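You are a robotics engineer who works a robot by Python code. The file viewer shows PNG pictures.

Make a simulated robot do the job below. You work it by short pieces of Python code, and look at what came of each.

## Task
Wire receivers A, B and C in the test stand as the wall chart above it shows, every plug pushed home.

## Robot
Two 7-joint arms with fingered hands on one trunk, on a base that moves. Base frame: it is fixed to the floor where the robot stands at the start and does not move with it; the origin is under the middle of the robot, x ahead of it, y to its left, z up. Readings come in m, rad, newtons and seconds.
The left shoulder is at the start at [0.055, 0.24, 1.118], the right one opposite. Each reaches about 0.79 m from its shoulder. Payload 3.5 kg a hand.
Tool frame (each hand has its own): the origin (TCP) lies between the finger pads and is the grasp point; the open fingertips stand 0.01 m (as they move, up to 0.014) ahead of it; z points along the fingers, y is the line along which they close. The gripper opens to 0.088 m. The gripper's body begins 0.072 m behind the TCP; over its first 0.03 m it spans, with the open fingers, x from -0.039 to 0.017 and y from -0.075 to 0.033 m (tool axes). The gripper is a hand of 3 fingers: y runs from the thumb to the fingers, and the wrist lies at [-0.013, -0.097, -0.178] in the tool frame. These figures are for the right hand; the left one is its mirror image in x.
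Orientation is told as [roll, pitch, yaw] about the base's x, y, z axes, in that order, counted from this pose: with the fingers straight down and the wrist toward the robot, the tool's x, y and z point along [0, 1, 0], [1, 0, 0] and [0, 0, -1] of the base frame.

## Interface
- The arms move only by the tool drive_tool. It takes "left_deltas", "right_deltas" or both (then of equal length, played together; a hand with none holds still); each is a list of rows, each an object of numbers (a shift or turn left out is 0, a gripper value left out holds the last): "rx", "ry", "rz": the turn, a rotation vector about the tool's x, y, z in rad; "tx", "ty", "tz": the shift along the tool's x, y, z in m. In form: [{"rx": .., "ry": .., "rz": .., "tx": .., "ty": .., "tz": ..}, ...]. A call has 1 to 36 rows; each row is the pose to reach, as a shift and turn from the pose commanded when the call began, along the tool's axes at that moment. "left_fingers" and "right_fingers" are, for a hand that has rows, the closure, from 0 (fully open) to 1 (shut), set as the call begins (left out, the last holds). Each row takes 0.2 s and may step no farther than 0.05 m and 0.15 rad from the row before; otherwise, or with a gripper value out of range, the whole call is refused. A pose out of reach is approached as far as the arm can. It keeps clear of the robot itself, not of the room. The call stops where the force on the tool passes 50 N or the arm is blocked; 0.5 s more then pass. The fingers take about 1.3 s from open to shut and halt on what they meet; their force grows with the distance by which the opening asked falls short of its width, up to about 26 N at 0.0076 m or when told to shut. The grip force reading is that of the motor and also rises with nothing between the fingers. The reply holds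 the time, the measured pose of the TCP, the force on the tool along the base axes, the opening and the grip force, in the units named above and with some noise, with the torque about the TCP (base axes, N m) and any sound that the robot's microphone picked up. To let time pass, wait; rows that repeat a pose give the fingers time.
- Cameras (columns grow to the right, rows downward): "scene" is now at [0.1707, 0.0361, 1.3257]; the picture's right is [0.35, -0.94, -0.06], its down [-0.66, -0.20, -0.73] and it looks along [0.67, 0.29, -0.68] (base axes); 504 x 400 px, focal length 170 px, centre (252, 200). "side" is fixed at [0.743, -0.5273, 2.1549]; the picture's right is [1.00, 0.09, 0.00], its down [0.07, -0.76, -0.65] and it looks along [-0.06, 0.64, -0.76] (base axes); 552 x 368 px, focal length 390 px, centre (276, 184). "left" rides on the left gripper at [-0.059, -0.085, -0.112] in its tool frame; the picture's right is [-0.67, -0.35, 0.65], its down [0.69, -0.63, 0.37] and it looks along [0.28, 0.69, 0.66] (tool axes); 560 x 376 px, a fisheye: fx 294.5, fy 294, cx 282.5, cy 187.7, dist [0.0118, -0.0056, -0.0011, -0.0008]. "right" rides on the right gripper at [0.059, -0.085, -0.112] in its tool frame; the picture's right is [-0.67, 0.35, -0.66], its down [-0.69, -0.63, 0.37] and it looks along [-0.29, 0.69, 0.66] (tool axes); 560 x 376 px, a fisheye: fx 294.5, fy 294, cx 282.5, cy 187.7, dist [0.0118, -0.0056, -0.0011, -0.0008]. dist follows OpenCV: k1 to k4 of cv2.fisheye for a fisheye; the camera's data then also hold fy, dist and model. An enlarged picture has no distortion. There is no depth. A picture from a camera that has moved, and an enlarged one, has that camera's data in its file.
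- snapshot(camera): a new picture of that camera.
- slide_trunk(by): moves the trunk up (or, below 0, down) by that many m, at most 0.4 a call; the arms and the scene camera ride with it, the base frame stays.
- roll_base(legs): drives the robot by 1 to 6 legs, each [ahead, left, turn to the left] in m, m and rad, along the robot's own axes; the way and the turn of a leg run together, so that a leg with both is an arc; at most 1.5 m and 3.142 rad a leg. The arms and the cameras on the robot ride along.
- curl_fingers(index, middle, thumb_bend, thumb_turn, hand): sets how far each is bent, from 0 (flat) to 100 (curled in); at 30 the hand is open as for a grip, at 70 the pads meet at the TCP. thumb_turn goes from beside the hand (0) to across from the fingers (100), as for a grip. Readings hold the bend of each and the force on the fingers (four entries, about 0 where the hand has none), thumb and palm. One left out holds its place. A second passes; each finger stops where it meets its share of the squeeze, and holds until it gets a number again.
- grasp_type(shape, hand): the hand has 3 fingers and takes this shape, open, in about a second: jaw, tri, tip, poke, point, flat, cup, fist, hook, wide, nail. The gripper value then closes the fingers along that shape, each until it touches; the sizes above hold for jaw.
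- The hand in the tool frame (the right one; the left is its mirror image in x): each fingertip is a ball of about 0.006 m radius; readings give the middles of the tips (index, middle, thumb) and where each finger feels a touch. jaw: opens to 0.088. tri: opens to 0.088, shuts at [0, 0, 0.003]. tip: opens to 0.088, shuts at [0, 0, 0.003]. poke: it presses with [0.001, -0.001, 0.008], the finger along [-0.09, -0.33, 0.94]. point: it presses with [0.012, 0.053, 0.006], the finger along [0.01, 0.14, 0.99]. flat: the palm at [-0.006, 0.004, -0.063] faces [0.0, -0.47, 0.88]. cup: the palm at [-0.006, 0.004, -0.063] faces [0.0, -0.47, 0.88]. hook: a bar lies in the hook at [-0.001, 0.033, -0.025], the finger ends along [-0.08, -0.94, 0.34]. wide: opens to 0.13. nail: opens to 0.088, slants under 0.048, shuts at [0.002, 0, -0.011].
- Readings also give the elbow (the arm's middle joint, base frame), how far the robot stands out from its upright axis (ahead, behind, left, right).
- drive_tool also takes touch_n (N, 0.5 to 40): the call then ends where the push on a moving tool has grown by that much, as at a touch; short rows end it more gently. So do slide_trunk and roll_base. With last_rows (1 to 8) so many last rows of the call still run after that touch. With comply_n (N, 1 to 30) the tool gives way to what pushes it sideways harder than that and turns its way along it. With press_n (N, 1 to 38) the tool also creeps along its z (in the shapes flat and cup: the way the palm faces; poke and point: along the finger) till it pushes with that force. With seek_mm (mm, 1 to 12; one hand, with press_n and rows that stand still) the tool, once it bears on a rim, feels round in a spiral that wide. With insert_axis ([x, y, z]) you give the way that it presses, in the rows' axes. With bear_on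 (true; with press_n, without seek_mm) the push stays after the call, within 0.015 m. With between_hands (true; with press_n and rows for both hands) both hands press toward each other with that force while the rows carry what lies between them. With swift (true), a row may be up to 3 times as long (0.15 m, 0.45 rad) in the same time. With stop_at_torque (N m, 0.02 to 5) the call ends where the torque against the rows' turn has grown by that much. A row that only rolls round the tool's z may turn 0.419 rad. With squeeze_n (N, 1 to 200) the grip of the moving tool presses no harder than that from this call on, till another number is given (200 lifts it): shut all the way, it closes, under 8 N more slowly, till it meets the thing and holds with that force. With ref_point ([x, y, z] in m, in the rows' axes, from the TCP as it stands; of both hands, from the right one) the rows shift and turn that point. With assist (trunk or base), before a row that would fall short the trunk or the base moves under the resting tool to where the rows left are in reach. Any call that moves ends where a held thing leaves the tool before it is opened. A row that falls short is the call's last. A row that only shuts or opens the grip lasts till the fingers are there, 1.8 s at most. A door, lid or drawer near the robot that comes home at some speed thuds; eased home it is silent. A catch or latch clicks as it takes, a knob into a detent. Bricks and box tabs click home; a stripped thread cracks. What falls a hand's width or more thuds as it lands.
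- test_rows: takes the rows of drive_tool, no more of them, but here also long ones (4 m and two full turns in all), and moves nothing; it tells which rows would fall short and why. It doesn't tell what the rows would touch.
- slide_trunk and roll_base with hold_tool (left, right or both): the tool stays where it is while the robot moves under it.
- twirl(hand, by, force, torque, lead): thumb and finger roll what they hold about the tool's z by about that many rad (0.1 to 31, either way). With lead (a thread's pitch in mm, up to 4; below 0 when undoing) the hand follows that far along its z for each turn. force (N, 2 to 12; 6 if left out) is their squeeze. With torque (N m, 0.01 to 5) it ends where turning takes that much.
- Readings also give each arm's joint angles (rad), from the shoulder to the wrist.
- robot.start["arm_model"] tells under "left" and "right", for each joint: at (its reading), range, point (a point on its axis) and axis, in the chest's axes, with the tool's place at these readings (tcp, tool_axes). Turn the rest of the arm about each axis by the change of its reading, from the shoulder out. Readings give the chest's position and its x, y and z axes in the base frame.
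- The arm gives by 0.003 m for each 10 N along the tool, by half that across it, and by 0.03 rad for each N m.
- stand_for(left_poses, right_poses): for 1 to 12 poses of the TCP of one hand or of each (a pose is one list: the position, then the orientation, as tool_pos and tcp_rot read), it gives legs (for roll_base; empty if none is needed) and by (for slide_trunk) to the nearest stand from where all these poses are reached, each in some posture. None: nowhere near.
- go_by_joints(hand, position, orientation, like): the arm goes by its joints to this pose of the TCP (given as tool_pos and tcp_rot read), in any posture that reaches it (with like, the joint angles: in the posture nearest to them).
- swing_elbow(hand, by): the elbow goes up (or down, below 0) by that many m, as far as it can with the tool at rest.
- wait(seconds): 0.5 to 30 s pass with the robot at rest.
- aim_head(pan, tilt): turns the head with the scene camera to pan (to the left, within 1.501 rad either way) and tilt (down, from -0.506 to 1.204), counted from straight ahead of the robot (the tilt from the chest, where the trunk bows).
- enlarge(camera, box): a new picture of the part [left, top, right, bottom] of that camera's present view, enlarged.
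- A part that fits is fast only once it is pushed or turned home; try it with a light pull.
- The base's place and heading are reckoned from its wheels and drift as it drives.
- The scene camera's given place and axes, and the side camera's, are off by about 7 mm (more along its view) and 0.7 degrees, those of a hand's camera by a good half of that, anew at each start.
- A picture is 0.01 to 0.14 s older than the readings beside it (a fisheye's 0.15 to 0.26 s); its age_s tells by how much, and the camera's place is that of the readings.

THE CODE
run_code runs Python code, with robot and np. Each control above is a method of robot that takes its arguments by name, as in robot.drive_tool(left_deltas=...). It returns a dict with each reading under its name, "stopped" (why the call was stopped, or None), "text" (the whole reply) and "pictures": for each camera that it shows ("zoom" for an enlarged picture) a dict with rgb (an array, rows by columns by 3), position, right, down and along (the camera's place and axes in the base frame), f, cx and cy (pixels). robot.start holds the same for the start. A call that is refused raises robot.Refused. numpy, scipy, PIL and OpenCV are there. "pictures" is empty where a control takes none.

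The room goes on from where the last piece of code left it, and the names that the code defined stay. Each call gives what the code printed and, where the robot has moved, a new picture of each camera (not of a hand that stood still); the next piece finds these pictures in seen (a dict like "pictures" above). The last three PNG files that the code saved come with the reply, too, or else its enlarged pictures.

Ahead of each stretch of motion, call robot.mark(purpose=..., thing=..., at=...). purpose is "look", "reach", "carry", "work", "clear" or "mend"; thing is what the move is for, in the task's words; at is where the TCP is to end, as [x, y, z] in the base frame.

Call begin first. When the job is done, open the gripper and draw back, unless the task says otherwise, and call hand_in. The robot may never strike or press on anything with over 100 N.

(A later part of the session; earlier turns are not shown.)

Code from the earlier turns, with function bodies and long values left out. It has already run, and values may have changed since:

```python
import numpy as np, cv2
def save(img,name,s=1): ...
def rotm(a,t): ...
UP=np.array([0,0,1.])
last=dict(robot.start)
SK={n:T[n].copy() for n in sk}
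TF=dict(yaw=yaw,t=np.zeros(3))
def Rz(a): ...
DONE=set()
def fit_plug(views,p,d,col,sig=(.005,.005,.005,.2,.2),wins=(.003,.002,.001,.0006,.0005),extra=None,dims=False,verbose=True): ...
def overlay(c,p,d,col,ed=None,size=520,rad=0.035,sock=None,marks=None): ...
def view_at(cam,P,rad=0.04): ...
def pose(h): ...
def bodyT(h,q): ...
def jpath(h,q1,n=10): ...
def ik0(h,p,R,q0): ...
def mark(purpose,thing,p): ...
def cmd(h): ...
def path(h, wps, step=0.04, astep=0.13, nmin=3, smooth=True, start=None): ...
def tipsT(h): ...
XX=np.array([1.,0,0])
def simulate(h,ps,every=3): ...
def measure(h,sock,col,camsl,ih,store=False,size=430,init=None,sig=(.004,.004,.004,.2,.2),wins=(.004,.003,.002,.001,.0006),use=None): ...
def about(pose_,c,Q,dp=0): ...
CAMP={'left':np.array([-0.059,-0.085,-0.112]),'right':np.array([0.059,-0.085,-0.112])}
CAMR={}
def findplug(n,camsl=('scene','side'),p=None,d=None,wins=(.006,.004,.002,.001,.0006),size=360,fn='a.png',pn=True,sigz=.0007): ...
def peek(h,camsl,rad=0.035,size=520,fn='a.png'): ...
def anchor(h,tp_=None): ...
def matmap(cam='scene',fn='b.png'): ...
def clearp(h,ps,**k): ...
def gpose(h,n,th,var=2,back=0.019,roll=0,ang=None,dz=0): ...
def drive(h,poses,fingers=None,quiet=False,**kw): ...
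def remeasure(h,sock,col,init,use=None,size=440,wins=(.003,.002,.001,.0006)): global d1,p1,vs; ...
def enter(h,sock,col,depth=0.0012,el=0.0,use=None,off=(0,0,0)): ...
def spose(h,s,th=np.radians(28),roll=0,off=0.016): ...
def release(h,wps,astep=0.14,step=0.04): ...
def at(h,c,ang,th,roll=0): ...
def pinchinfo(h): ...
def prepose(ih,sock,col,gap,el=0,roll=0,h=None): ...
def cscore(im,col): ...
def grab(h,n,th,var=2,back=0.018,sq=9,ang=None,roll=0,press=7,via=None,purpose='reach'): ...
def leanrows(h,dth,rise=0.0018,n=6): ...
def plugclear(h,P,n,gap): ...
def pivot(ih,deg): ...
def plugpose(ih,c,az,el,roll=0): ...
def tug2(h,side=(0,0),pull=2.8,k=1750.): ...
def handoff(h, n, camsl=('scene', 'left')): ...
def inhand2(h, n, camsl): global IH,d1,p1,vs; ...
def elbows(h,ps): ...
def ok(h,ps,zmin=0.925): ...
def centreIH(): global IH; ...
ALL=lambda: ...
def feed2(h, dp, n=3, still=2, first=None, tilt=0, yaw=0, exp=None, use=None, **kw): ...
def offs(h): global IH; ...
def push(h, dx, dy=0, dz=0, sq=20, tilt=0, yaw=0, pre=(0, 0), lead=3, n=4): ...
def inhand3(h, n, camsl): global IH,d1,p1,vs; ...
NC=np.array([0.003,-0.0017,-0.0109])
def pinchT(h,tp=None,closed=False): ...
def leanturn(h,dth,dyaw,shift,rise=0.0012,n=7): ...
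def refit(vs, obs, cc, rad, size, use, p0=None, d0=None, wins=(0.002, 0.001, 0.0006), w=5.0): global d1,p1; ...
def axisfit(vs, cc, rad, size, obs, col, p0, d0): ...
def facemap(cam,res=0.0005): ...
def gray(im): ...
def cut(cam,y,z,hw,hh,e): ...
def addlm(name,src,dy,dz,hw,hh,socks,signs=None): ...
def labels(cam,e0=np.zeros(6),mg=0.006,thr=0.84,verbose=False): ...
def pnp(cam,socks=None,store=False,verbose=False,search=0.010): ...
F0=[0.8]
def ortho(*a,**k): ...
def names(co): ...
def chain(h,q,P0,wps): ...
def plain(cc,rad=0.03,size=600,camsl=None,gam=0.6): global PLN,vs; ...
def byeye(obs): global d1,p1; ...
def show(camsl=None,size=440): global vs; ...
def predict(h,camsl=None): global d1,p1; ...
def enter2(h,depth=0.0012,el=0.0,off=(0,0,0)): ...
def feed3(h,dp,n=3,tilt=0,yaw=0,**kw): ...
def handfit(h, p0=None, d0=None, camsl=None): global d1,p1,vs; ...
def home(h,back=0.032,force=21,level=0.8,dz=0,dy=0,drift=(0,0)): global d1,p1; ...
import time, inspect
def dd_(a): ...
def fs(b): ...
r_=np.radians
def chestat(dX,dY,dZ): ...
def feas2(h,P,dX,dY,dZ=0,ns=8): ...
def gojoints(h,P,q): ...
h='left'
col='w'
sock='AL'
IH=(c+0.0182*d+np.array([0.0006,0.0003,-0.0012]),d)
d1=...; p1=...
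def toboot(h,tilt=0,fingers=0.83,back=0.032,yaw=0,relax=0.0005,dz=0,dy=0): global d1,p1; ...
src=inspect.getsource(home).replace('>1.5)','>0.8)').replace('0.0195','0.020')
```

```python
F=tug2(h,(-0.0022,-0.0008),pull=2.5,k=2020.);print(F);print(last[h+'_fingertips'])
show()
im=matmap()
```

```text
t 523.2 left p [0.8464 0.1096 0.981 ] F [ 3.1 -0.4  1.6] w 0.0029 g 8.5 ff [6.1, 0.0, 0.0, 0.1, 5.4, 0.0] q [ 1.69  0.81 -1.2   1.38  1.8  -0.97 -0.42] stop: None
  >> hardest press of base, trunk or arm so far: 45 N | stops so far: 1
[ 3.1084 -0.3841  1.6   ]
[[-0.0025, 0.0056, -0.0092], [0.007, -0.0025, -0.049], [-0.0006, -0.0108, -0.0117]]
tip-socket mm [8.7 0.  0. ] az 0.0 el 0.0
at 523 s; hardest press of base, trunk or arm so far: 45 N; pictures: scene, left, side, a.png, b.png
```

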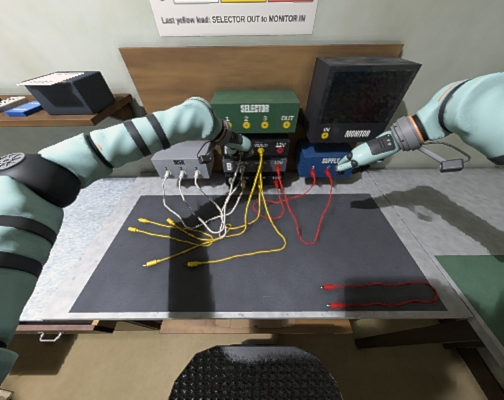

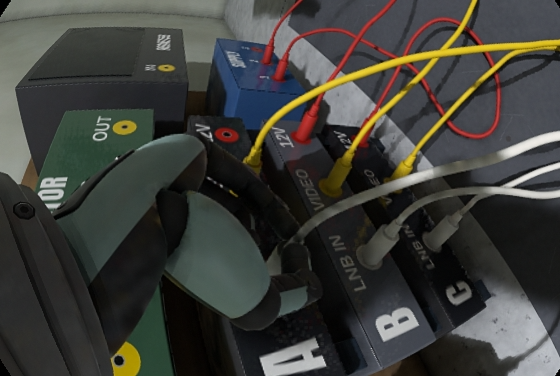

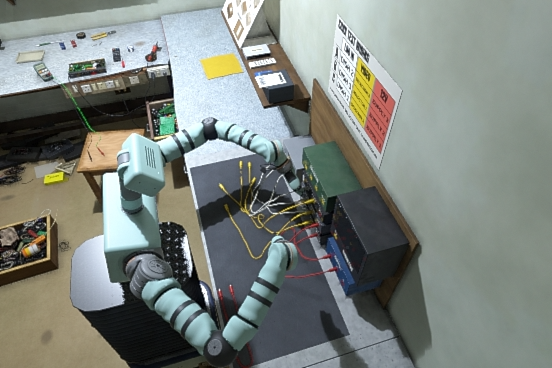

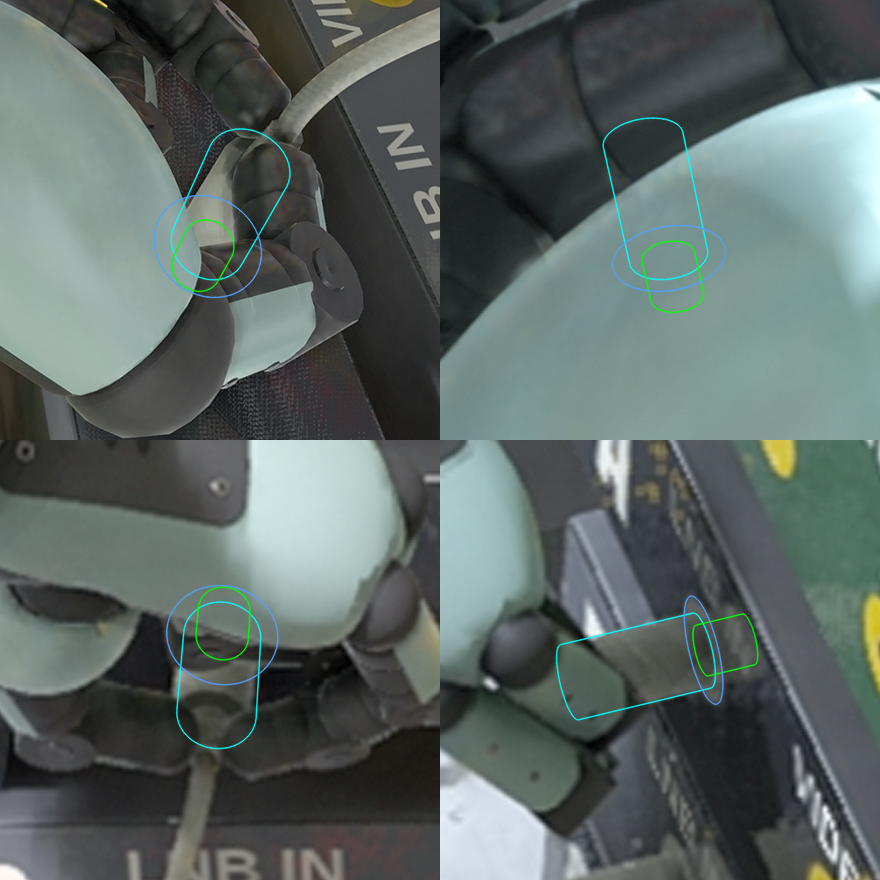

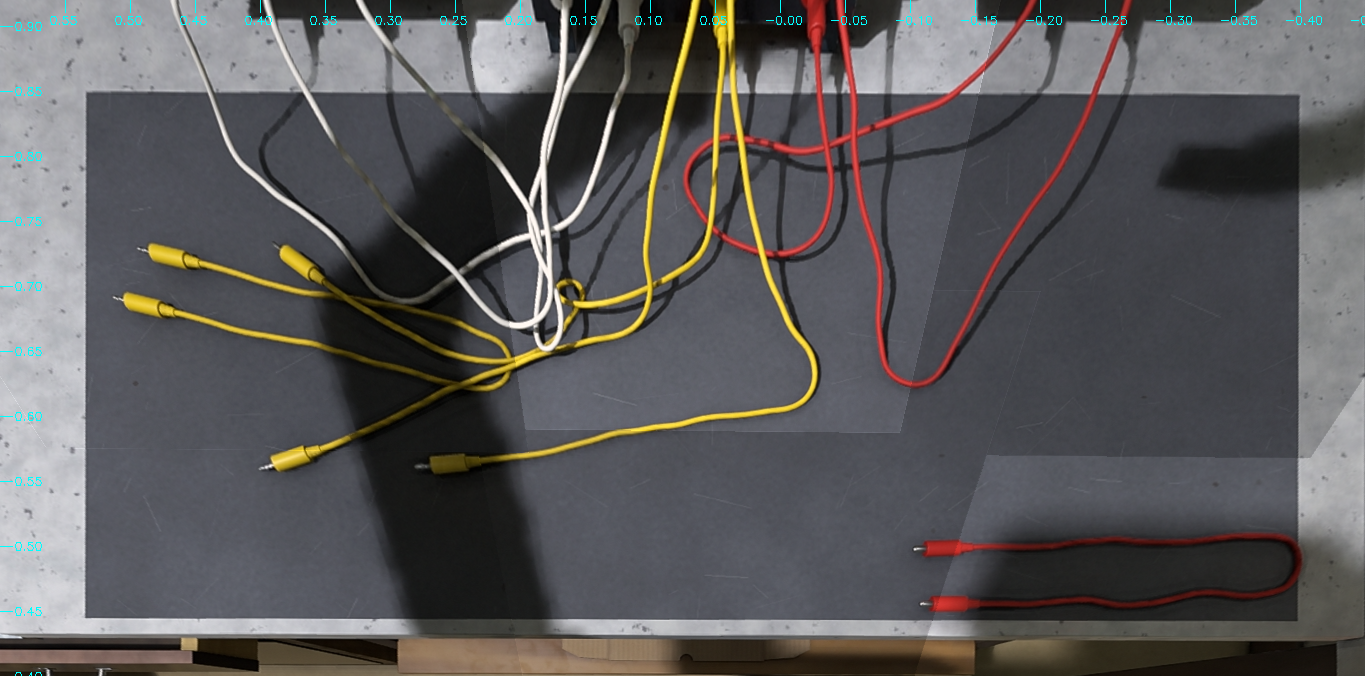

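```python
DONE.add('AL')
def seenat(h,P,pts):
    c=P[0]+P[1]@CAMP[h];M=P[1]@CAMR[h];out=[]
    for q in pts:
        v=(q-c)@M;th=np.arctan2(np.hypot(v[0],v[1]),v[2]);u=v[:2]/np.hypot(v[0],v[1])*th*294.3+[282.5,187.7];out.append((int(u[0]),int(u[1]),round(float(np.linalg.norm(q-c)),2)))
    return out
for c,a,th in [([0.70,0.22,0.99],0,28),([0.70,0.22,0.99],20,28),([0.70,0.22,1.0],20,40),([0.72,0.18,1.02],20,40),([0.72,0.2,1.0],30,35),([0.74,0.2,1.04],15,35),([0.74,0.2,1.04],35,35)]:
    P=at('left',c,r_(a),r_(th));print(c,a,th,seenat('left',P,[SK['AP']-XX*0.015,SK['P3']-XX*0.015]),np.round(P[0]+P[1]@CAMP['left'],2))
im=findplug('y1a',('scene','side'),p=(0.563,0.387),d=dd_(108),fn='a.png')
for hh in('left','right'):
  for ang,th in((108,3),(90,3),(90,35),(60,35),(108,35)):
    P=gpose(hh,'y1a',r_(th),ang=r_(ang));print(hh,ang,th,'  '.join(fs(feas2(hh,P,*s)) for s in[(0,0,0),(-0.04,0,0),(0,-0.05,0),(0,0.085,0),(0,0.18,0)]))
```

```text
[0.7, 0.22, 0.99] 0 28 [(188, 184, 0.41), (219, 113, 0.63)] [0.6  0.3  1.05]
[0.7, 0.22, 0.99] 20 28 [(193, 112, 0.4), (235, 32, 0.61)] [0.58 0.27 1.05]
[0.7, 0.22, 1.0] 20 40 [(210, 111, 0.4), (239, 23, 0.61)] [0.57 0.26 1.04]
[0.72, 0.18, 1.02] 20 40 [(232, 121, 0.37), (255, 24, 0.57)] [0.59 0.22 1.06]
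[0.72, 0.2, 1.0] 30 35 [(211, 77, 0.36), (252, -17, 0.57)] [0.59 0.22 1.05]
[0.74, 0.2, 1.04] 15 35 [(242, 116, 0.38), (262, 36, 0.6)] [0.62 0.25 1.09]
[0.74, 0.2, 1.04] 35 35 [(249, 50, 0.35), (282, -42, 0.56)] [0.61 0.21 1.09]
fit p [0.5613 0.3866 0.8079] az 108.6 el -0.1 n [56, 56] sd mm [0.13 0.24 0.31] deg [0.5 0.5] 
left 108 3 0.03/ --   0.15/ --   0.09/ --   0.01/ --    -- /0.08
left 90 3 0.05/ --   0.17/ --   0.13/ --   0.00/ --   0.08/ -- 
left 90 35 0.03/ --   0.16/ --   0.05/ --   0.11/0.08  0.21/0.32
left 60 35  -- / --   0.10/ --   0.04/ --    -- / --   0.10/ -- 
left 108 35 0.14/0.05  0.27/0.08  0.14/ --   0.11/0.26  0.16/0.42
right 108 3  -- / --    -- / --    -- / --    -- / --   0.22/0.35
right 90 3  -- / --    -- / --    -- / --    -- / --   0.37/0.47
right 90 35  -- / --    -- / --    -- / --   0.34/0.41  0.57/0.76
right 60 35 0.25/0.29  0.15/0.20   -- / --   0.58/0.61  0.83/0.83
right 108 35  -- / --    -- / --    -- / --   0.01/0.06  0.34/0.61
at 523 s; hardest press of base, trunk or arm so far: 45 N; pictures: a.png
```

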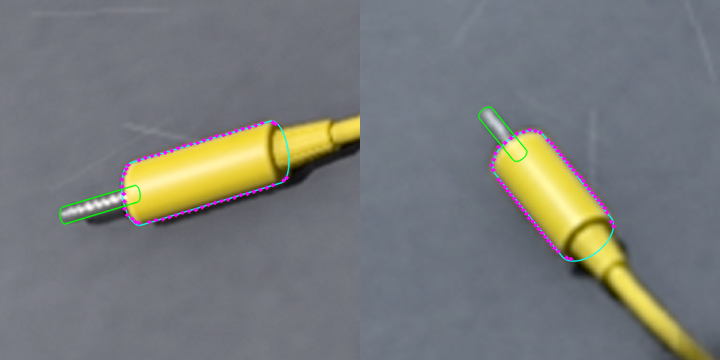

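```python
wp=at('left',[0.71,0.21,1.0],r_(20),r_(32))
p,R=cmd('left')
ps=release('left',[(p+[-0.07,0.02,0.045],R),wp]);clearp('left',ps[2:],gap=0.02,skip=('AL',));assert ok('left',ps)
mark('clear','white lead plug in receiver A LNB IN',wp[0])
r=drive('left',ps,fingers=0.79,squeeze_n=200)
h='right';n_='r2b';col='r';sock='P3'
ims=[findplug(n,('scene',),fn=None) for n in('r2b','r2a')];save(np.hstack(ims),'b.png')
pg,Rg=gpose(h,n_,r_(2),back=0.0185);hov=(pg+[0,0,0.05],Rg)
ps=path(h,[(hov[0]+[0.03,0,0.05],hov[1]),hov],astep=0.14);simulate(h,ps);ok(h,ps)
for th in(2,35):
    b=feas2(h,gpose(h,n_,r_(th)),0,0);print(th,{k:(None if v is None else (np.round(v[0],2),round(v[1],2),round(v[2],3))) for k,v in b.items()})
plain(SK['AL']-XX*0.015,rad=0.05,camsl=('scene','side','left'),size=450)
```

```text
clearance 19.3 mm idxPIP-AV row 0/7
elbow lowest [0.562 0.409 1.12 ] row 0 end [0.47 0.53 1.16] ikerr 0.000
t 526.3 left p [0.7183 0.2121 0.9914] F [ 0.2 -0.1  0.2] w 0.0188 g 0.0 ff [0.0, 0.0, 0.0, 0.0, 0.0, 0.1] q [ 1.66  1.32 -1.24  2.14  1.45 -1.02  0.29] stop: None
  >> hardest press of base, trunk or arm so far: 45 N | stops so far: 1
fit p [ 0.4978 -0.1099  0.8073] az 92.0 el -0.2 n [52] sd mm [0.22 0.3  0.68] deg [0.4 0.6] 
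fit p [ 0.4558 -0.1149  0.8073] az 89.8 el -0.2 n [52] sd mm [0.17 0.31 0.68] deg [0.4 0.6] 
    [ 0.688 -0.154  1.024] [ 1.18  1.36 -0.58  1.83  2.45 -1.48 -0.74] 0.0 [ 0.43 -0.42  1.1 ]
    [ 0.645 -0.147  0.989] [ 1.18  1.32 -0.64  1.84  2.66 -1.74 -0.91] 0.0 [ 0.44 -0.41  1.09]
    [ 0.6   -0.139  0.953] [ 1.21  1.25 -0.75  1.89  2.81 -1.99 -1.01] 0.0 [ 0.46 -0.4   1.08]
    [ 0.555 -0.131  0.918] [ 1.33  1.2  -1.    1.98  2.86 -2.13 -1.13] 0.013 [ 0.48 -0.39  1.09]
    [ 0.507 -0.126  0.861] [ 1.28  1.13 -1.14  2.11  2.75 -2.11 -1.21] 0.0 [ 0.48 -0.38  1.06]
    [ 0.498 -0.126  0.846] [ 1.23  1.13 -1.14  2.13  2.69 -2.08 -1.21] 0.0 [ 0.48 -0.38  1.05]
min margin 0.0
elbow lowest [ 0.479 -0.378  1.052] row 13 end [ 0.48 -0.38  1.05] ikerr 0.013
TEST: right hand would fall short: row 9, 10 (row 9: joint 5 at its end (1 is at the shoulder); short by 0.006 m and 0.052 rad; another posture of the arm reaches the last pose; with assist the robot looks for a place from which the rows are in reach)
2 {-1: (array([ 1.26,  1.1 , -1.33,  2.07,  2.5 , -1.89, -1.4 ]), np.float64(0.36), np.float64(1.048)), 1: (array([ 1.18,  1.08, -1.24,  2.07, -1.92,  1.98,  0.51]), np.float64(0.44), np.float64(1.032))}
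35 {-1: (array([ 0.79,  1.2 , -0.86,  2.01,  2.63, -1.83, -1.98]), np.float64(0.24), np.float64(1.0)), 1: (array([ 0.81,  1.21, -0.89,  2.01, -1.64,  1.8 ,  0.02]), np.float64(0.5), np.float64(1.005))}
['scene', 'side', 'left']
at 526 s; hardest press of base, trunk or arm so far: 45 N; pictures: scene, left, side, b.png, a.png
```

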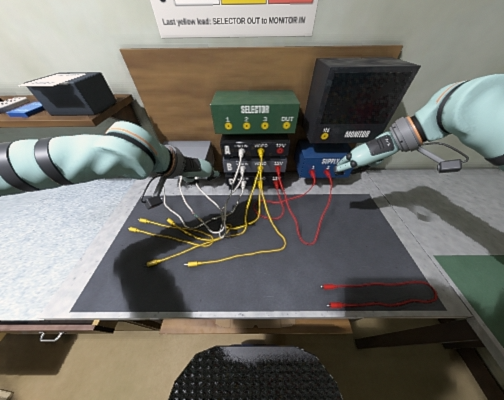

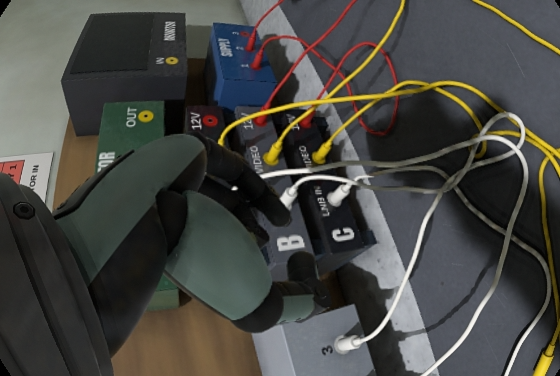

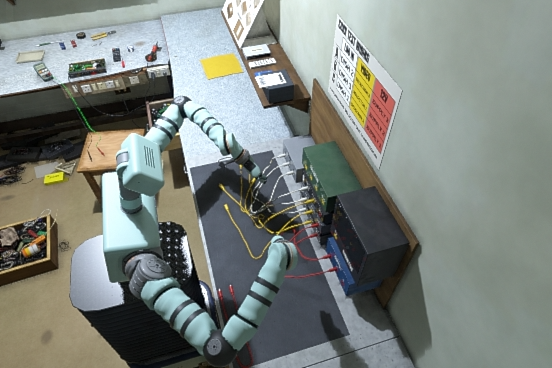

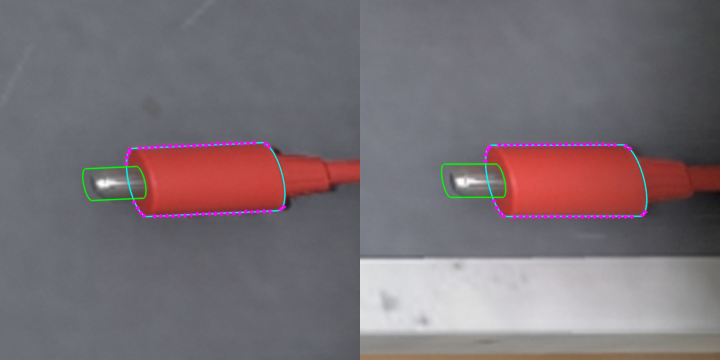

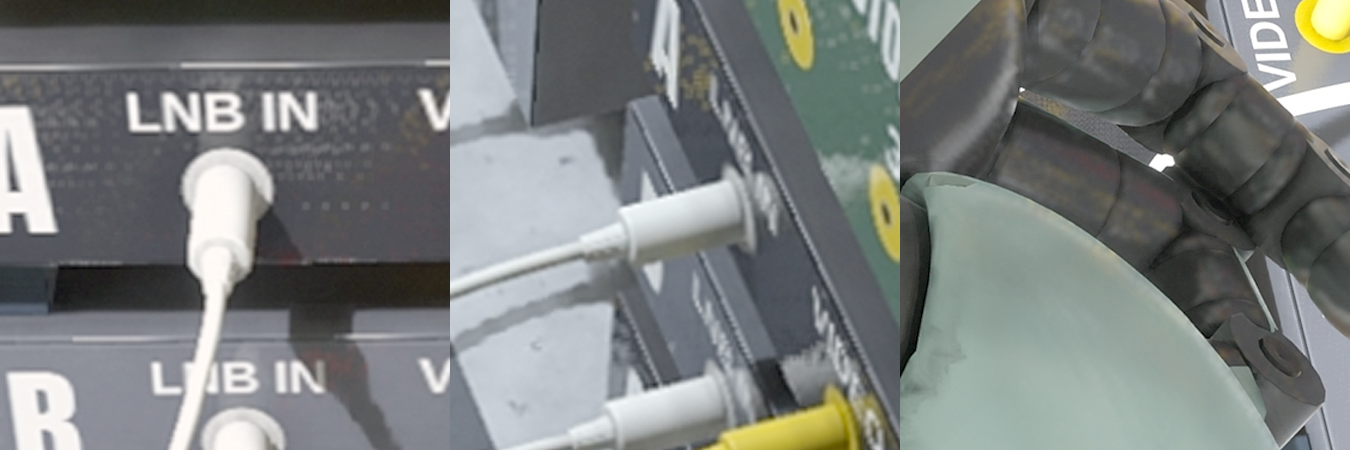

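```python
hov=(pg+[0,0,0.045],Rg)
qh,e_,m_=ik0(h,*hov,[1.35,1.12,-1.35,2.12,2.6,-1.9,-1.35]);print(qh,m_,bodyT(h,qh)[3]);jpath(h,qh,5)
mark('reach','red lead plug',pg)
r=gojoints(h,hov,qh)
e,im=handoff(h,n_,('scene',));save(im,'a.png');print(last[h+'_fingertips'])
peek(h,('scene','side'),rad=0.04,size=500,fn='b.png')
```

```text
[ 1.3769  1.16   -1.3345  2.1294  2.6369 -1.9144 -1.3573] 0.22540464113312453 [ 0.4866 -0.3755  1.0816]
   [ 0.69 -0.16  1.03] wrist [ 0.65 -0.26  1.2 ] elbow [ 0.43 -0.42  1.1 ]
   [ 0.66 -0.14  0.98] wrist [ 0.65 -0.23  1.16] elbow [ 0.44 -0.41  1.1 ]
   [ 0.63 -0.12  0.93] wrist [ 0.65 -0.19  1.12] elbow [ 0.45 -0.41  1.09]
   [ 0.58 -0.12  0.89] wrist [ 0.63 -0.16  1.09] elbow [ 0.47 -0.4   1.09]
   [ 0.54 -0.12  0.86] wrist [ 0.62 -0.14  1.05] elbow [ 0.48 -0.39  1.08]
   [ 0.5  -0.13  0.84] wrist [ 0.59 -0.12  1.02] elbow [ 0.49 -0.38  1.08]
t 528.1 right p [ 0.4983 -0.1266  0.8414] F [-0.1 -0.3 -0.7] w 0.0188 g 0.0 ff [0.0, 0.1, 0.0, 0.0, 0.1, 0.0] q [ 1.36  1.17 -1.31  2.14  2.65 -1.93 -1.34] stop: None
None
fit p [ 0.4977 -0.1098  0.8072] az 92.1 el -0.1 n [52] sd mm [0.22 0.31 0.68] deg [0.5 0.6] 
fit p [ 0.4994 -0.1134  0.8072] az 92.1 el -0.2 n [56] sd mm [0.16 0.13 0.01] deg [0.7 0.6] 
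true-reading mm [-1.7  3.6  0. ] deg -0.0 reading-cmd [ 0.5 -0.1  0.6]
[[0.0019, 0.0148, -0.0119], [-0.0071, -0.0033, -0.0389], [0.0004, -0.0158, -0.0116]]
at 528 s; hardest press of base, trunk or arm so far: 45 N; pictures: scene, right, side, a.png, b.png
```

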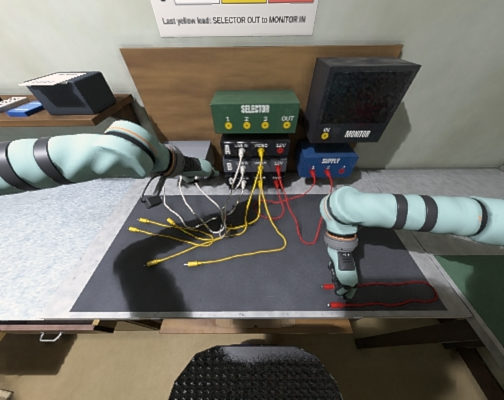

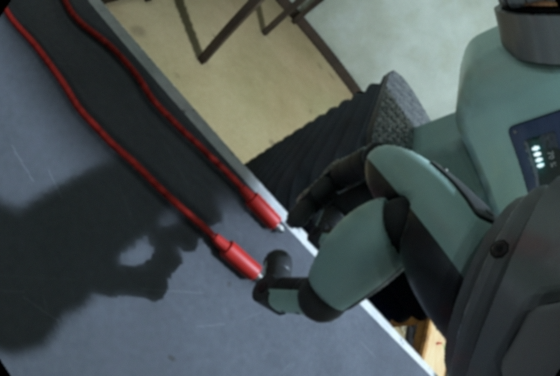

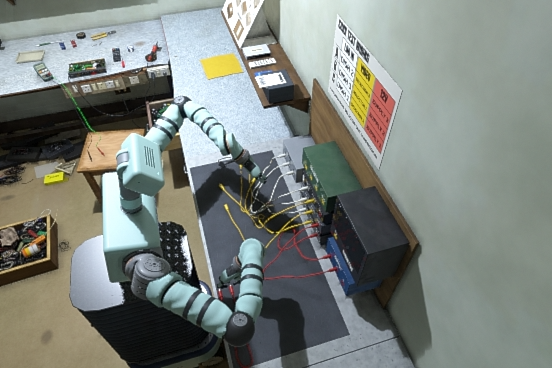

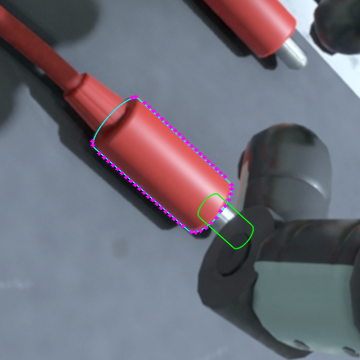

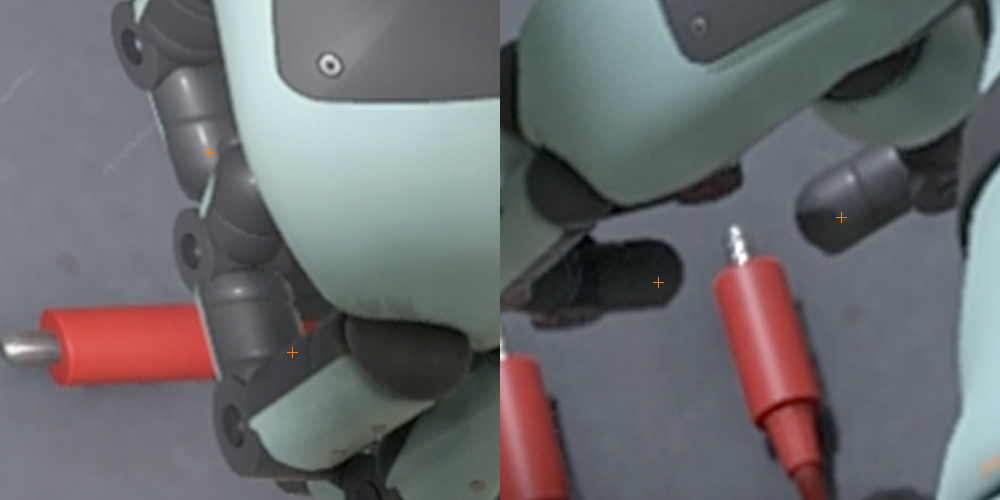

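```python
findplug(n_,('scene','side'),fn=None)
pt,Rt=pose(h);anchor(h,(pt+[-0.0017,0.0038,0],Rt))
sep=grab(h,n_,r_(2),back=0.0185,sq=6,press=3)
inhand3(h,n_,('scene','side'));pinchinfo(h)
```

```text
fit p [ 0.4977 -0.1097  0.8073] az 92.2 el -0.1 n [52, 56] sd mm [0.09 0.1  0.22] deg [0.3 0.5] 
elbow lowest [ 0.485 -0.372  1.046] row 5 end [ 0.48 -0.37  1.05] ikerr 0.000
  >> hardest press of base, trunk or arm so far: 45 N | stops so far: 1
  >> hardest press of base, trunk or arm so far: 45 N | stops so far: 1
t 531.1 right p [ 0.498  -0.1274  0.7957] F [-1.1 -0.4  4. ] w 0.0182 g 0.0 ff [3.9, 0.1, 0.0, 0.1, 0.0, 0.0] q [ 1.25  1.11 -1.32  2.08  2.51 -1.9  -1.4 ] stop: None
t 533.0 right p [ 0.4983 -0.1284  0.7946] F [-0.9 -1.6  4. ] w 0.0085 g 5.4 ff [9.4, 0.0, 0.0, 0.0, 5.4, 0.0] q [ 1.25  1.12 -1.32  2.08  2.51 -1.9  -1.4 ] stop: None
  >> hardest press of base, trunk or arm so far: 45 N | stops so far: 1
[[ 0.0029  0.0077 -0.0104]
 [ 0.0024 -0.0115 -0.012 ]] [[0.0041, 0.0076, -0.0085], None, [0.0017, -0.0069, -0.0118]]
tip separation 19.3
fit p [ 0.4986 -0.1115  0.8072] az 93.2 el 0.8 n [24, 36] sd mm [0.22 0.19 0.94] deg [0.8 3.8] 
fit p [ 0.4985 -0.1133  0.8074] az 92.7 el 0.5 n [30] sd mm [0.82 0.75 0.92] deg [1.2 1.3] 
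IH (array([-0.0155, -0.0008, -0.0123]), array([-0.9996,  0.006 ,  0.0274]))
pinch 18.1 mm behind shoulder; axis-pinch [-0.   1.  -1.6] theta 1.6 yaw 0.3
at 533 s; hardest press of base, trunk or arm so far: 45 N; pictures: scene, right, side, a.png
```

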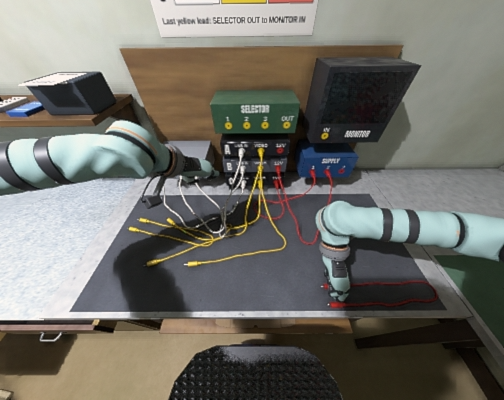

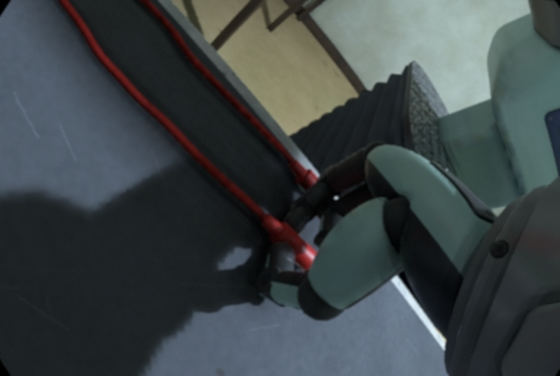

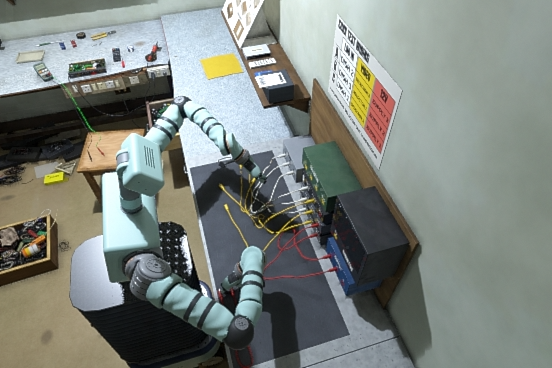

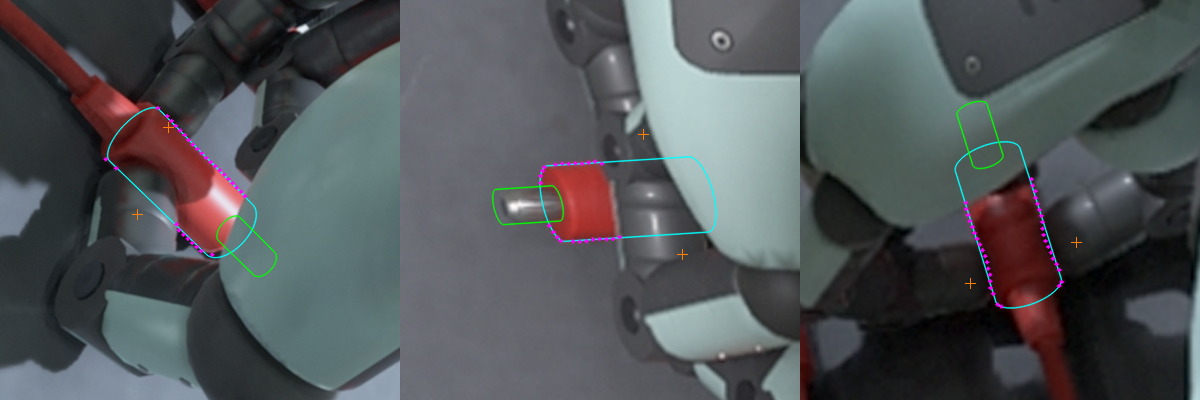

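```python
ps=leanrows(h,35,rise=0.0013,n=6);simulate(h,ps,every=2);clearp(h,ps,gap=0.012)
assert ok(h,ps,zmin=0.94)
mark('carry','red lead plug to SUPPLY 3',spose(h,sock)[0])
r=drive(h,ps+[ps[-1]]);print(last[h+'_fingertips'],last.get(h+'_touch'))
def inhand4(h,th0=27):
    global IH
    pt,Rt=pose(h);c=np.array(last[h+'_fingertips'])[[0,2]].mean(0);sx=1 if h=='left' else -1
    d=np.array([sx*np.cos(r_(th0)),0,np.sin(r_(th0))]);s=c+0.0188*d+np.array([sx*0.0005,0.0005,-0.0011])
    v=view_at(h,pt+Rt@c,0.045);a,b_,ed=fit_plug([v],pt+Rt@s,Rt@d,col,sig=(.0015,.0015,.0015,.1,.15),wins=(.003,.002,.001,.0006))
    IH=(Rt.T@(a-pt),Rt.T@b_);pinchinfo(h);save(overlay(v,a,b_,col,ed[0],size=500,rad=0.035,marks=tipsT(h)[[0,2]]),'a.png')
inhand4(h,28)
```

```text
[ 0.499 -0.128  0.794] [ 1.21  1.13 -1.28  2.07  2.51 -1.87 -1.49] 0.0 [ 0.47 -0.38  1.04]
    [ 0.499 -0.127  0.796] [ 1.07  1.21 -1.15  2.06  2.55 -1.79 -1.76] 0.0 [ 0.44 -0.4   1.03]
    [ 0.498 -0.126  0.798] [ 0.93  1.26 -1.04  2.01  2.63 -1.74 -2.04] 0.0 [ 0.42 -0.42  1.03]
    [ 0.498 -0.126  0.798] [ 0.89  1.26 -1.01  1.99  2.67 -1.73 -2.13] 0.0 [ 0.41 -0.42  1.02]
min margin 0.2
clearance 11.0 mm idxPIP-mat row 5/6
elbow lowest [ 0.412 -0.422  1.023] row 5 end [ 0.41 -0.42  1.02] ikerr 0.000
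t 534.7 right p [ 0.4989 -0.1267  0.7998] F [0.2 0.8 0.1] w 0.0072 g 5.5 ff [4.6, 0.1, 0.0, 0.0, 4.0, 0.0] q [ 0.88  1.28 -1.    2.01  2.67 -1.72 -2.14] stop: None
  >> hardest press of base, trunk or arm so far: 45 N | stops so far: 1
[[0.0029, 0.0077, -0.0104], [-0.0075, -0.0022, -0.0488], [0.002, -0.0113, -0.0117]] [[0.0033, 0.0045, -0.0105], None, [0.001, -0.0075, -0.0102]]
fit p [ 0.4985 -0.1189  0.812 ] az 92.6 el 12.9 n [34] sd mm [0.75 1.05 0.29] deg [1.8 1.4] 
pinch 17.1 mm behind shoulder; axis-pinch [-0.5  1.9 -1. ] theta 24.4 yaw 0.1
at 535 s; hardest press of base, trunk or arm so far: 45 N; pictures: scene, right, side, a.png
```

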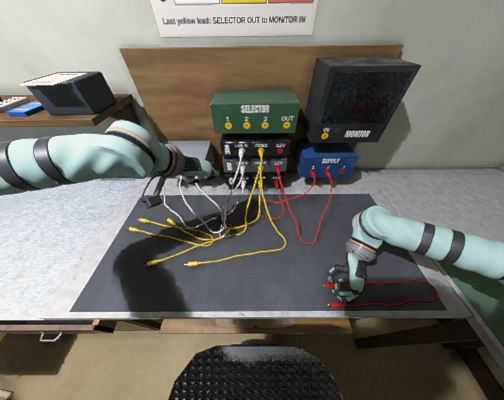

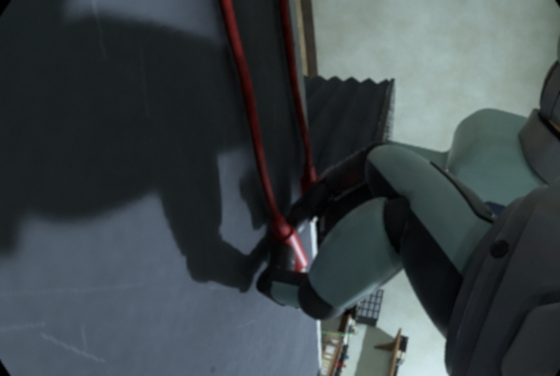

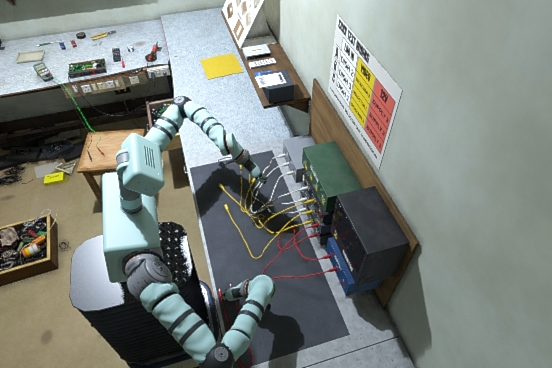

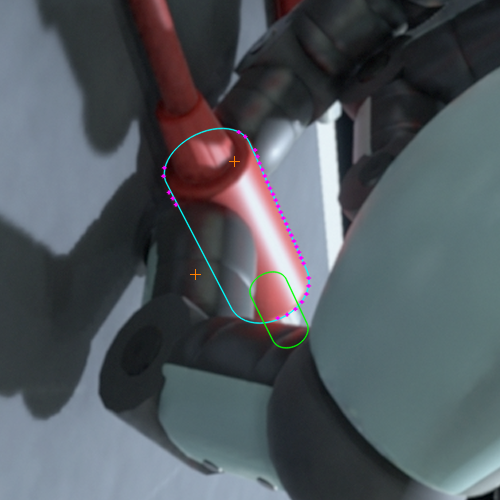

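```python
ex=leanrows(h,6,rise=0.0,n=2)
IHe=pivot(IH,1)
pre=prepose(IHe,sock,col,0.013,el=4,roll=10)
p,R=ex[-1]
lift=[(p+[0,0,0.003],R),(p+[0.001,0,0.009],R),(p+[0.003,-0.002,0.018],R)]
wps=[plugpose(IHe,[0.525,-0.14,0.865],72,8),plugpose(IHe,[0.60,-0.205,0.905],38,6,4),plugpose(IHe,[0.71,-0.252,0.915],8,4,9),plugpose(IHe,[0.79,-0.2565,0.906],0,4,10),pre]
ps=path(h,wps,start=lift[-1],step=0.03,astep=0.11)
allp=ex+lift+ps;print(len(allp));simulate(h,allp,every=4);clearp(h,ps,gap=0.012);assert ok(h,allp)
r=drive(h,ex,quiet=True)
r=drive(h,lift,squeeze_n=9);t=np.array(last[h+'_fingertips']);sep=np.linalg.norm(t[0]-t[2]);print(sep,last.get(h+'_touch'))
if sep>0.017 and min(last[h+'_finger forces'][0],last[h+'_finger forces'][4])>3:
    r=drive(h,ps+[ps[-1]],squeeze_n=10);print(last[h+'_fingertips'],last.get(h+'_touch'))
    p1,d1,vs=measure(h,sock,col,ALL(),IHe,use=(h,'scene','left'))
```

```text
25
    [ 0.498 -0.126  0.799] [ 0.86  1.27 -0.99  1.98  2.69 -1.73 -2.19] 0.0 [ 0.41 -0.42  1.02]
    [ 0.501 -0.128  0.817] [ 0.86  1.3  -0.96  1.98  2.77 -1.75 -2.23] 0.0 [ 0.4  -0.43  1.03]
    [ 0.52  -0.146  0.849] [ 0.9   1.46 -0.92  2.08  2.72 -1.55 -1.99] 0.0 [ 0.38 -0.44  1.07]
    [ 0.568 -0.189  0.88 ] [ 0.86  1.61 -0.86  1.99  2.83 -1.38 -1.91] 0.0 [ 0.36 -0.45  1.11]
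    [ 0.64  -0.229  0.898] [ 0.87  1.62 -0.83  1.81  2.85 -1.22 -1.75] 0.0 [ 0.36 -0.45  1.11]
    [ 0.739 -0.253  0.9  ] [ 1.02  1.45 -0.89  1.51  2.72 -1.1  -1.53] 0.0 [ 0.4  -0.44  1.08]
    [ 0.839 -0.255  0.89 ] [ 1.24  1.11 -0.95  0.96  2.69 -1.29 -1.51] 0.0 [ 0.48 -0.38  1.06]
min margin 0.0
clearance 11.9 mm idxPIP-P2 row 19/20
elbow lowest [ 0.403 -0.425  1.018] row 1 end [ 0.48 -0.38  1.06] ikerr 0.002
  >> hardest press of base, trunk or arm so far: 45 N | stops so far: 1
t 536.6 right p [ 0.502  -0.1304  0.8184] F [ 0.4  0.4 -0.3] w 0.0058 g 9.1 ff [7.2, 0.0, 0.1, 0.1, 7.2, 0.2] q [ 0.85  1.32 -0.94  1.99  2.77 -1.74 -2.23] stop: None
  >> hardest press of base, trunk or arm so far: 45 N | stops so far: 1
0.01906567596493762 [[0.0015, 0.0039, -0.0095], None, [0.0012, -0.007, -0.0099]]
t 541.1 right p [ 0.8385 -0.2562  0.891 ] F [-0.2  0.6  0.3] w 0.0058 g 10.3 ff [7.7, 0.0, 0.0, 0.0, 7.8, 0.1] q [ 1.15  1.06 -0.71  0.96  2.53 -1.39 -1.41] stop: None
  >> hardest press of base, trunk or arm so far: 45 N | stops so far: 1
[[0.0036, 0.0069, -0.0117], [-0.0075, -0.0022, -0.0488], [0.002, -0.0113, -0.0117]] [[0.0027, 0.0045, -0.0109], None, [0.0024, -0.0082, -0.0115]]
fit p [ 0.8504 -0.2566  0.9051] az 2.3 el 6.8 n [31, 30, 18] sd mm [0.12 0.23 0.12] deg [0.7 0.4] 
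tip-socket mm [-11.7   0.2   4.7] shoulder [-21.6  -0.2   3.6] in hand [-0.0169  0.002  -0.007 ] [-0.9317  0.0521  0.3595]
at 541 s; hardest press of base, trunk or arm so far: 45 N; pictures: scene, right, side, a.png
```

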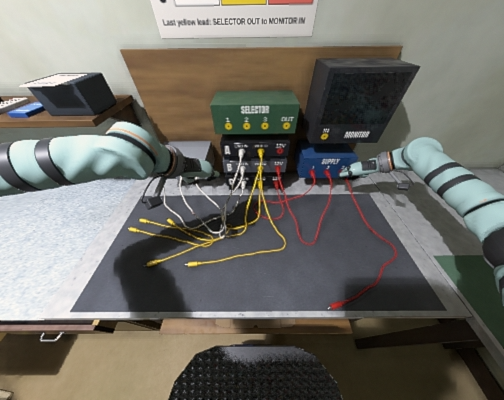

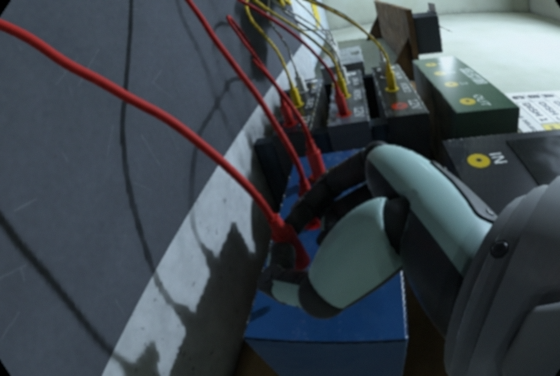

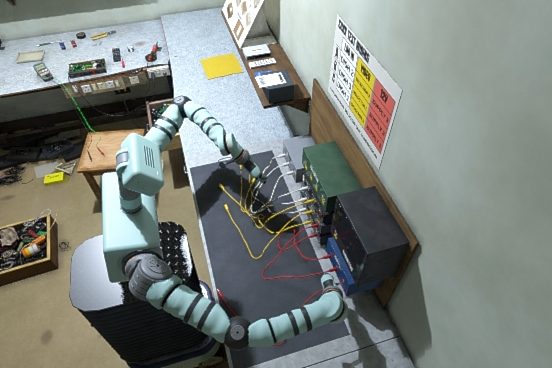

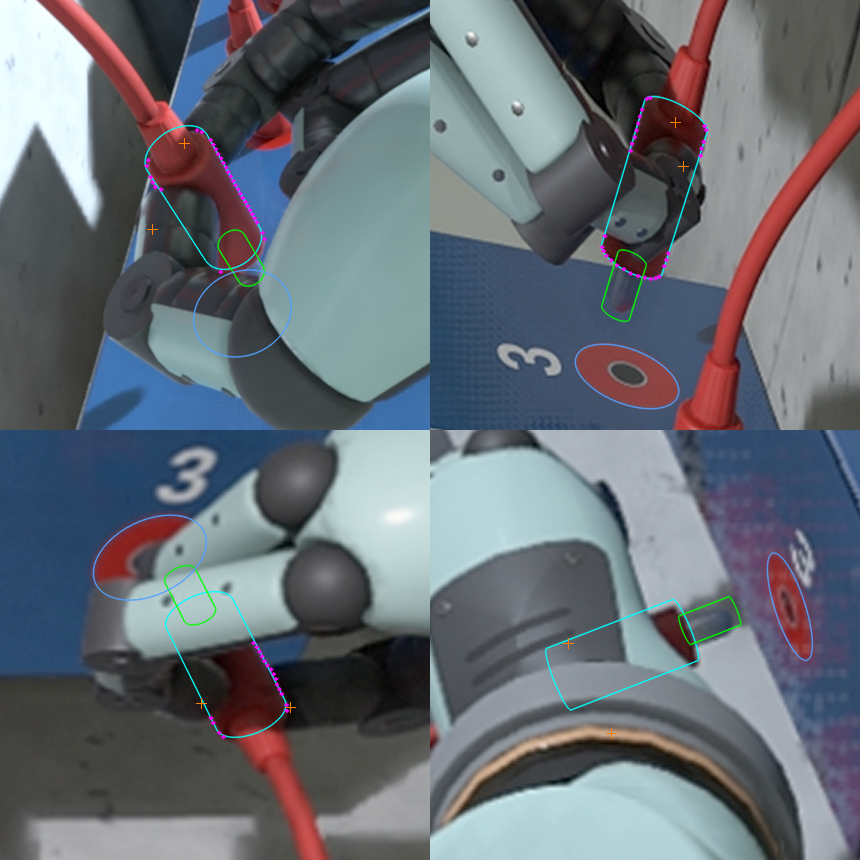

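```python
offs(h)
enter(h,sock,col,depth=0.002,el=2.5,use=(h,'scene','left'))
```

```text
pinch 17.9 mm behind shoulder; axis-pinch [0.1 1.5 0.2] theta 21.2 yaw 2.7
axis-pinch (table) [-0.1  1.5  0. ] pinch-socket [-39.3  -2.4   1.4]
clearance 6.1 mm midPIP-sup row 0/1
t 543.0 right p [ 0.8532 -0.2569  0.8892] F [-1.5  0.5 -0.7] w 0.0058 g 10.2 ff [9.0, 0.1, 0.0, 0.0, 7.6, 0.1] q [ 1.23  1.   -0.75  0.82  2.52 -1.45 -1.35] stop: None
  >> hardest press of base, trunk or arm so far: 45 N | stops so far: 1
[[0.0036, 0.0069, -0.0117], [-0.0075, -0.0022, -0.0488], [0.0025, -0.0102, -0.0118]] [[0.0017, 0.004, -0.0104], None, [0.0023, -0.0082, -0.012]]
fit p [ 0.8635 -0.2566  0.9012] az 2.9 el 3.4 n [34, 27, 28] sd mm [0.11 0.14 0.13] deg [0.5 0.4] 
tip-socket mm [1.5 0.4 0.2] shoulder [-8.5 -0.1 -0.4] in hand [-0.0141  0.0028 -0.0067] [-0.9294  0.1045  0.3538]
at 543 s; hardest press of base, trunk or arm so far: 45 N; pictures: scene, right, side, a.png
```

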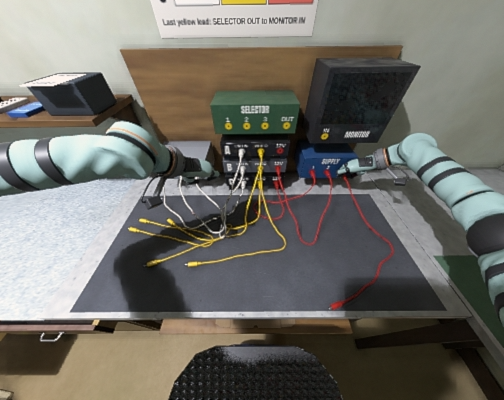

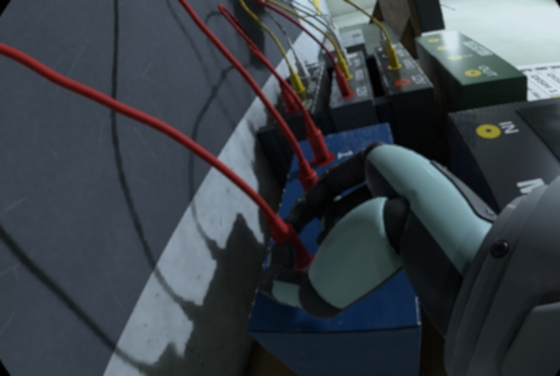

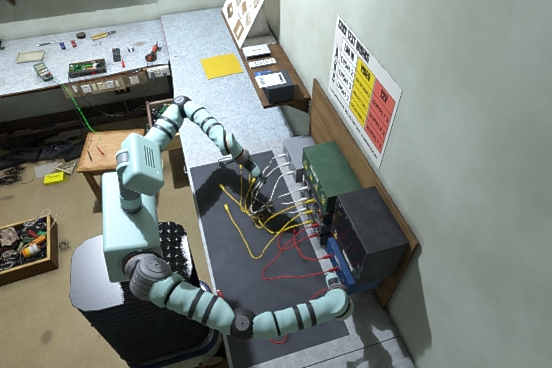

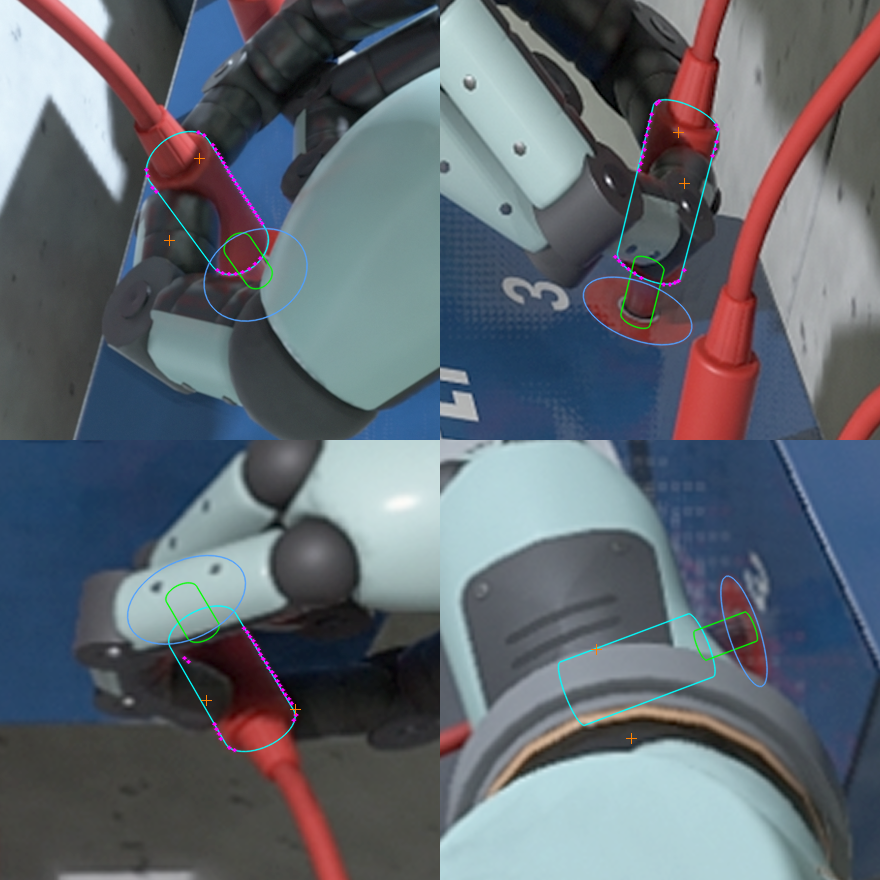

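```python
F0[0]=1
r=feed2(h,[0.006,0,0.0012],n=4,tilt=2,use=(h,'scene','left'))
print('deflection',np.round((pose(h)[0]-cmd(h)[0])*1000,1))
```

```text
clear (np.float64(0.00696066512778238), 'midPIP', 'sup')
t 544.4 right p [ 0.8571 -0.2564  0.8905] F [-7.2  0.9 -1.5] w 0.0064 g 9.7 ff [11.5, 0.0, 0.0, 0.0, 8.8, 0.1] q [ 1.23  0.98 -0.73  0.81  2.52 -1.44 -1.39] stop: None
  >> hardest press of base, trunk or arm so far: 45 N | stops so far: 1
[[0.0023, 0.0078, -0.0111], [-0.0075, -0.0022, -0.0488], [0.0031, -0.0096, -0.0111]] [[0.0009, 0.0045, -0.0095], None, [0.0027, -0.0084, -0.0119]]
fit p [ 0.8666 -0.2565  0.9016] az 3.4 el 2.1 n [33, 21, 28] sd mm [0.21 0.19 0.17] deg [0.6 0.5] 
tip-socket mm [4.6 0.5 0.4] shoulder [-5.4 -0.1  0.1] in hand [-0.0132  0.0021 -0.0058] [-0.9068  0.099   0.4099]
deflection [-1.1 -2.2  2.1]
at 544 s; hardest press of base, trunk or arm so far: 45 N; pictures: scene, right, side, a.png
```

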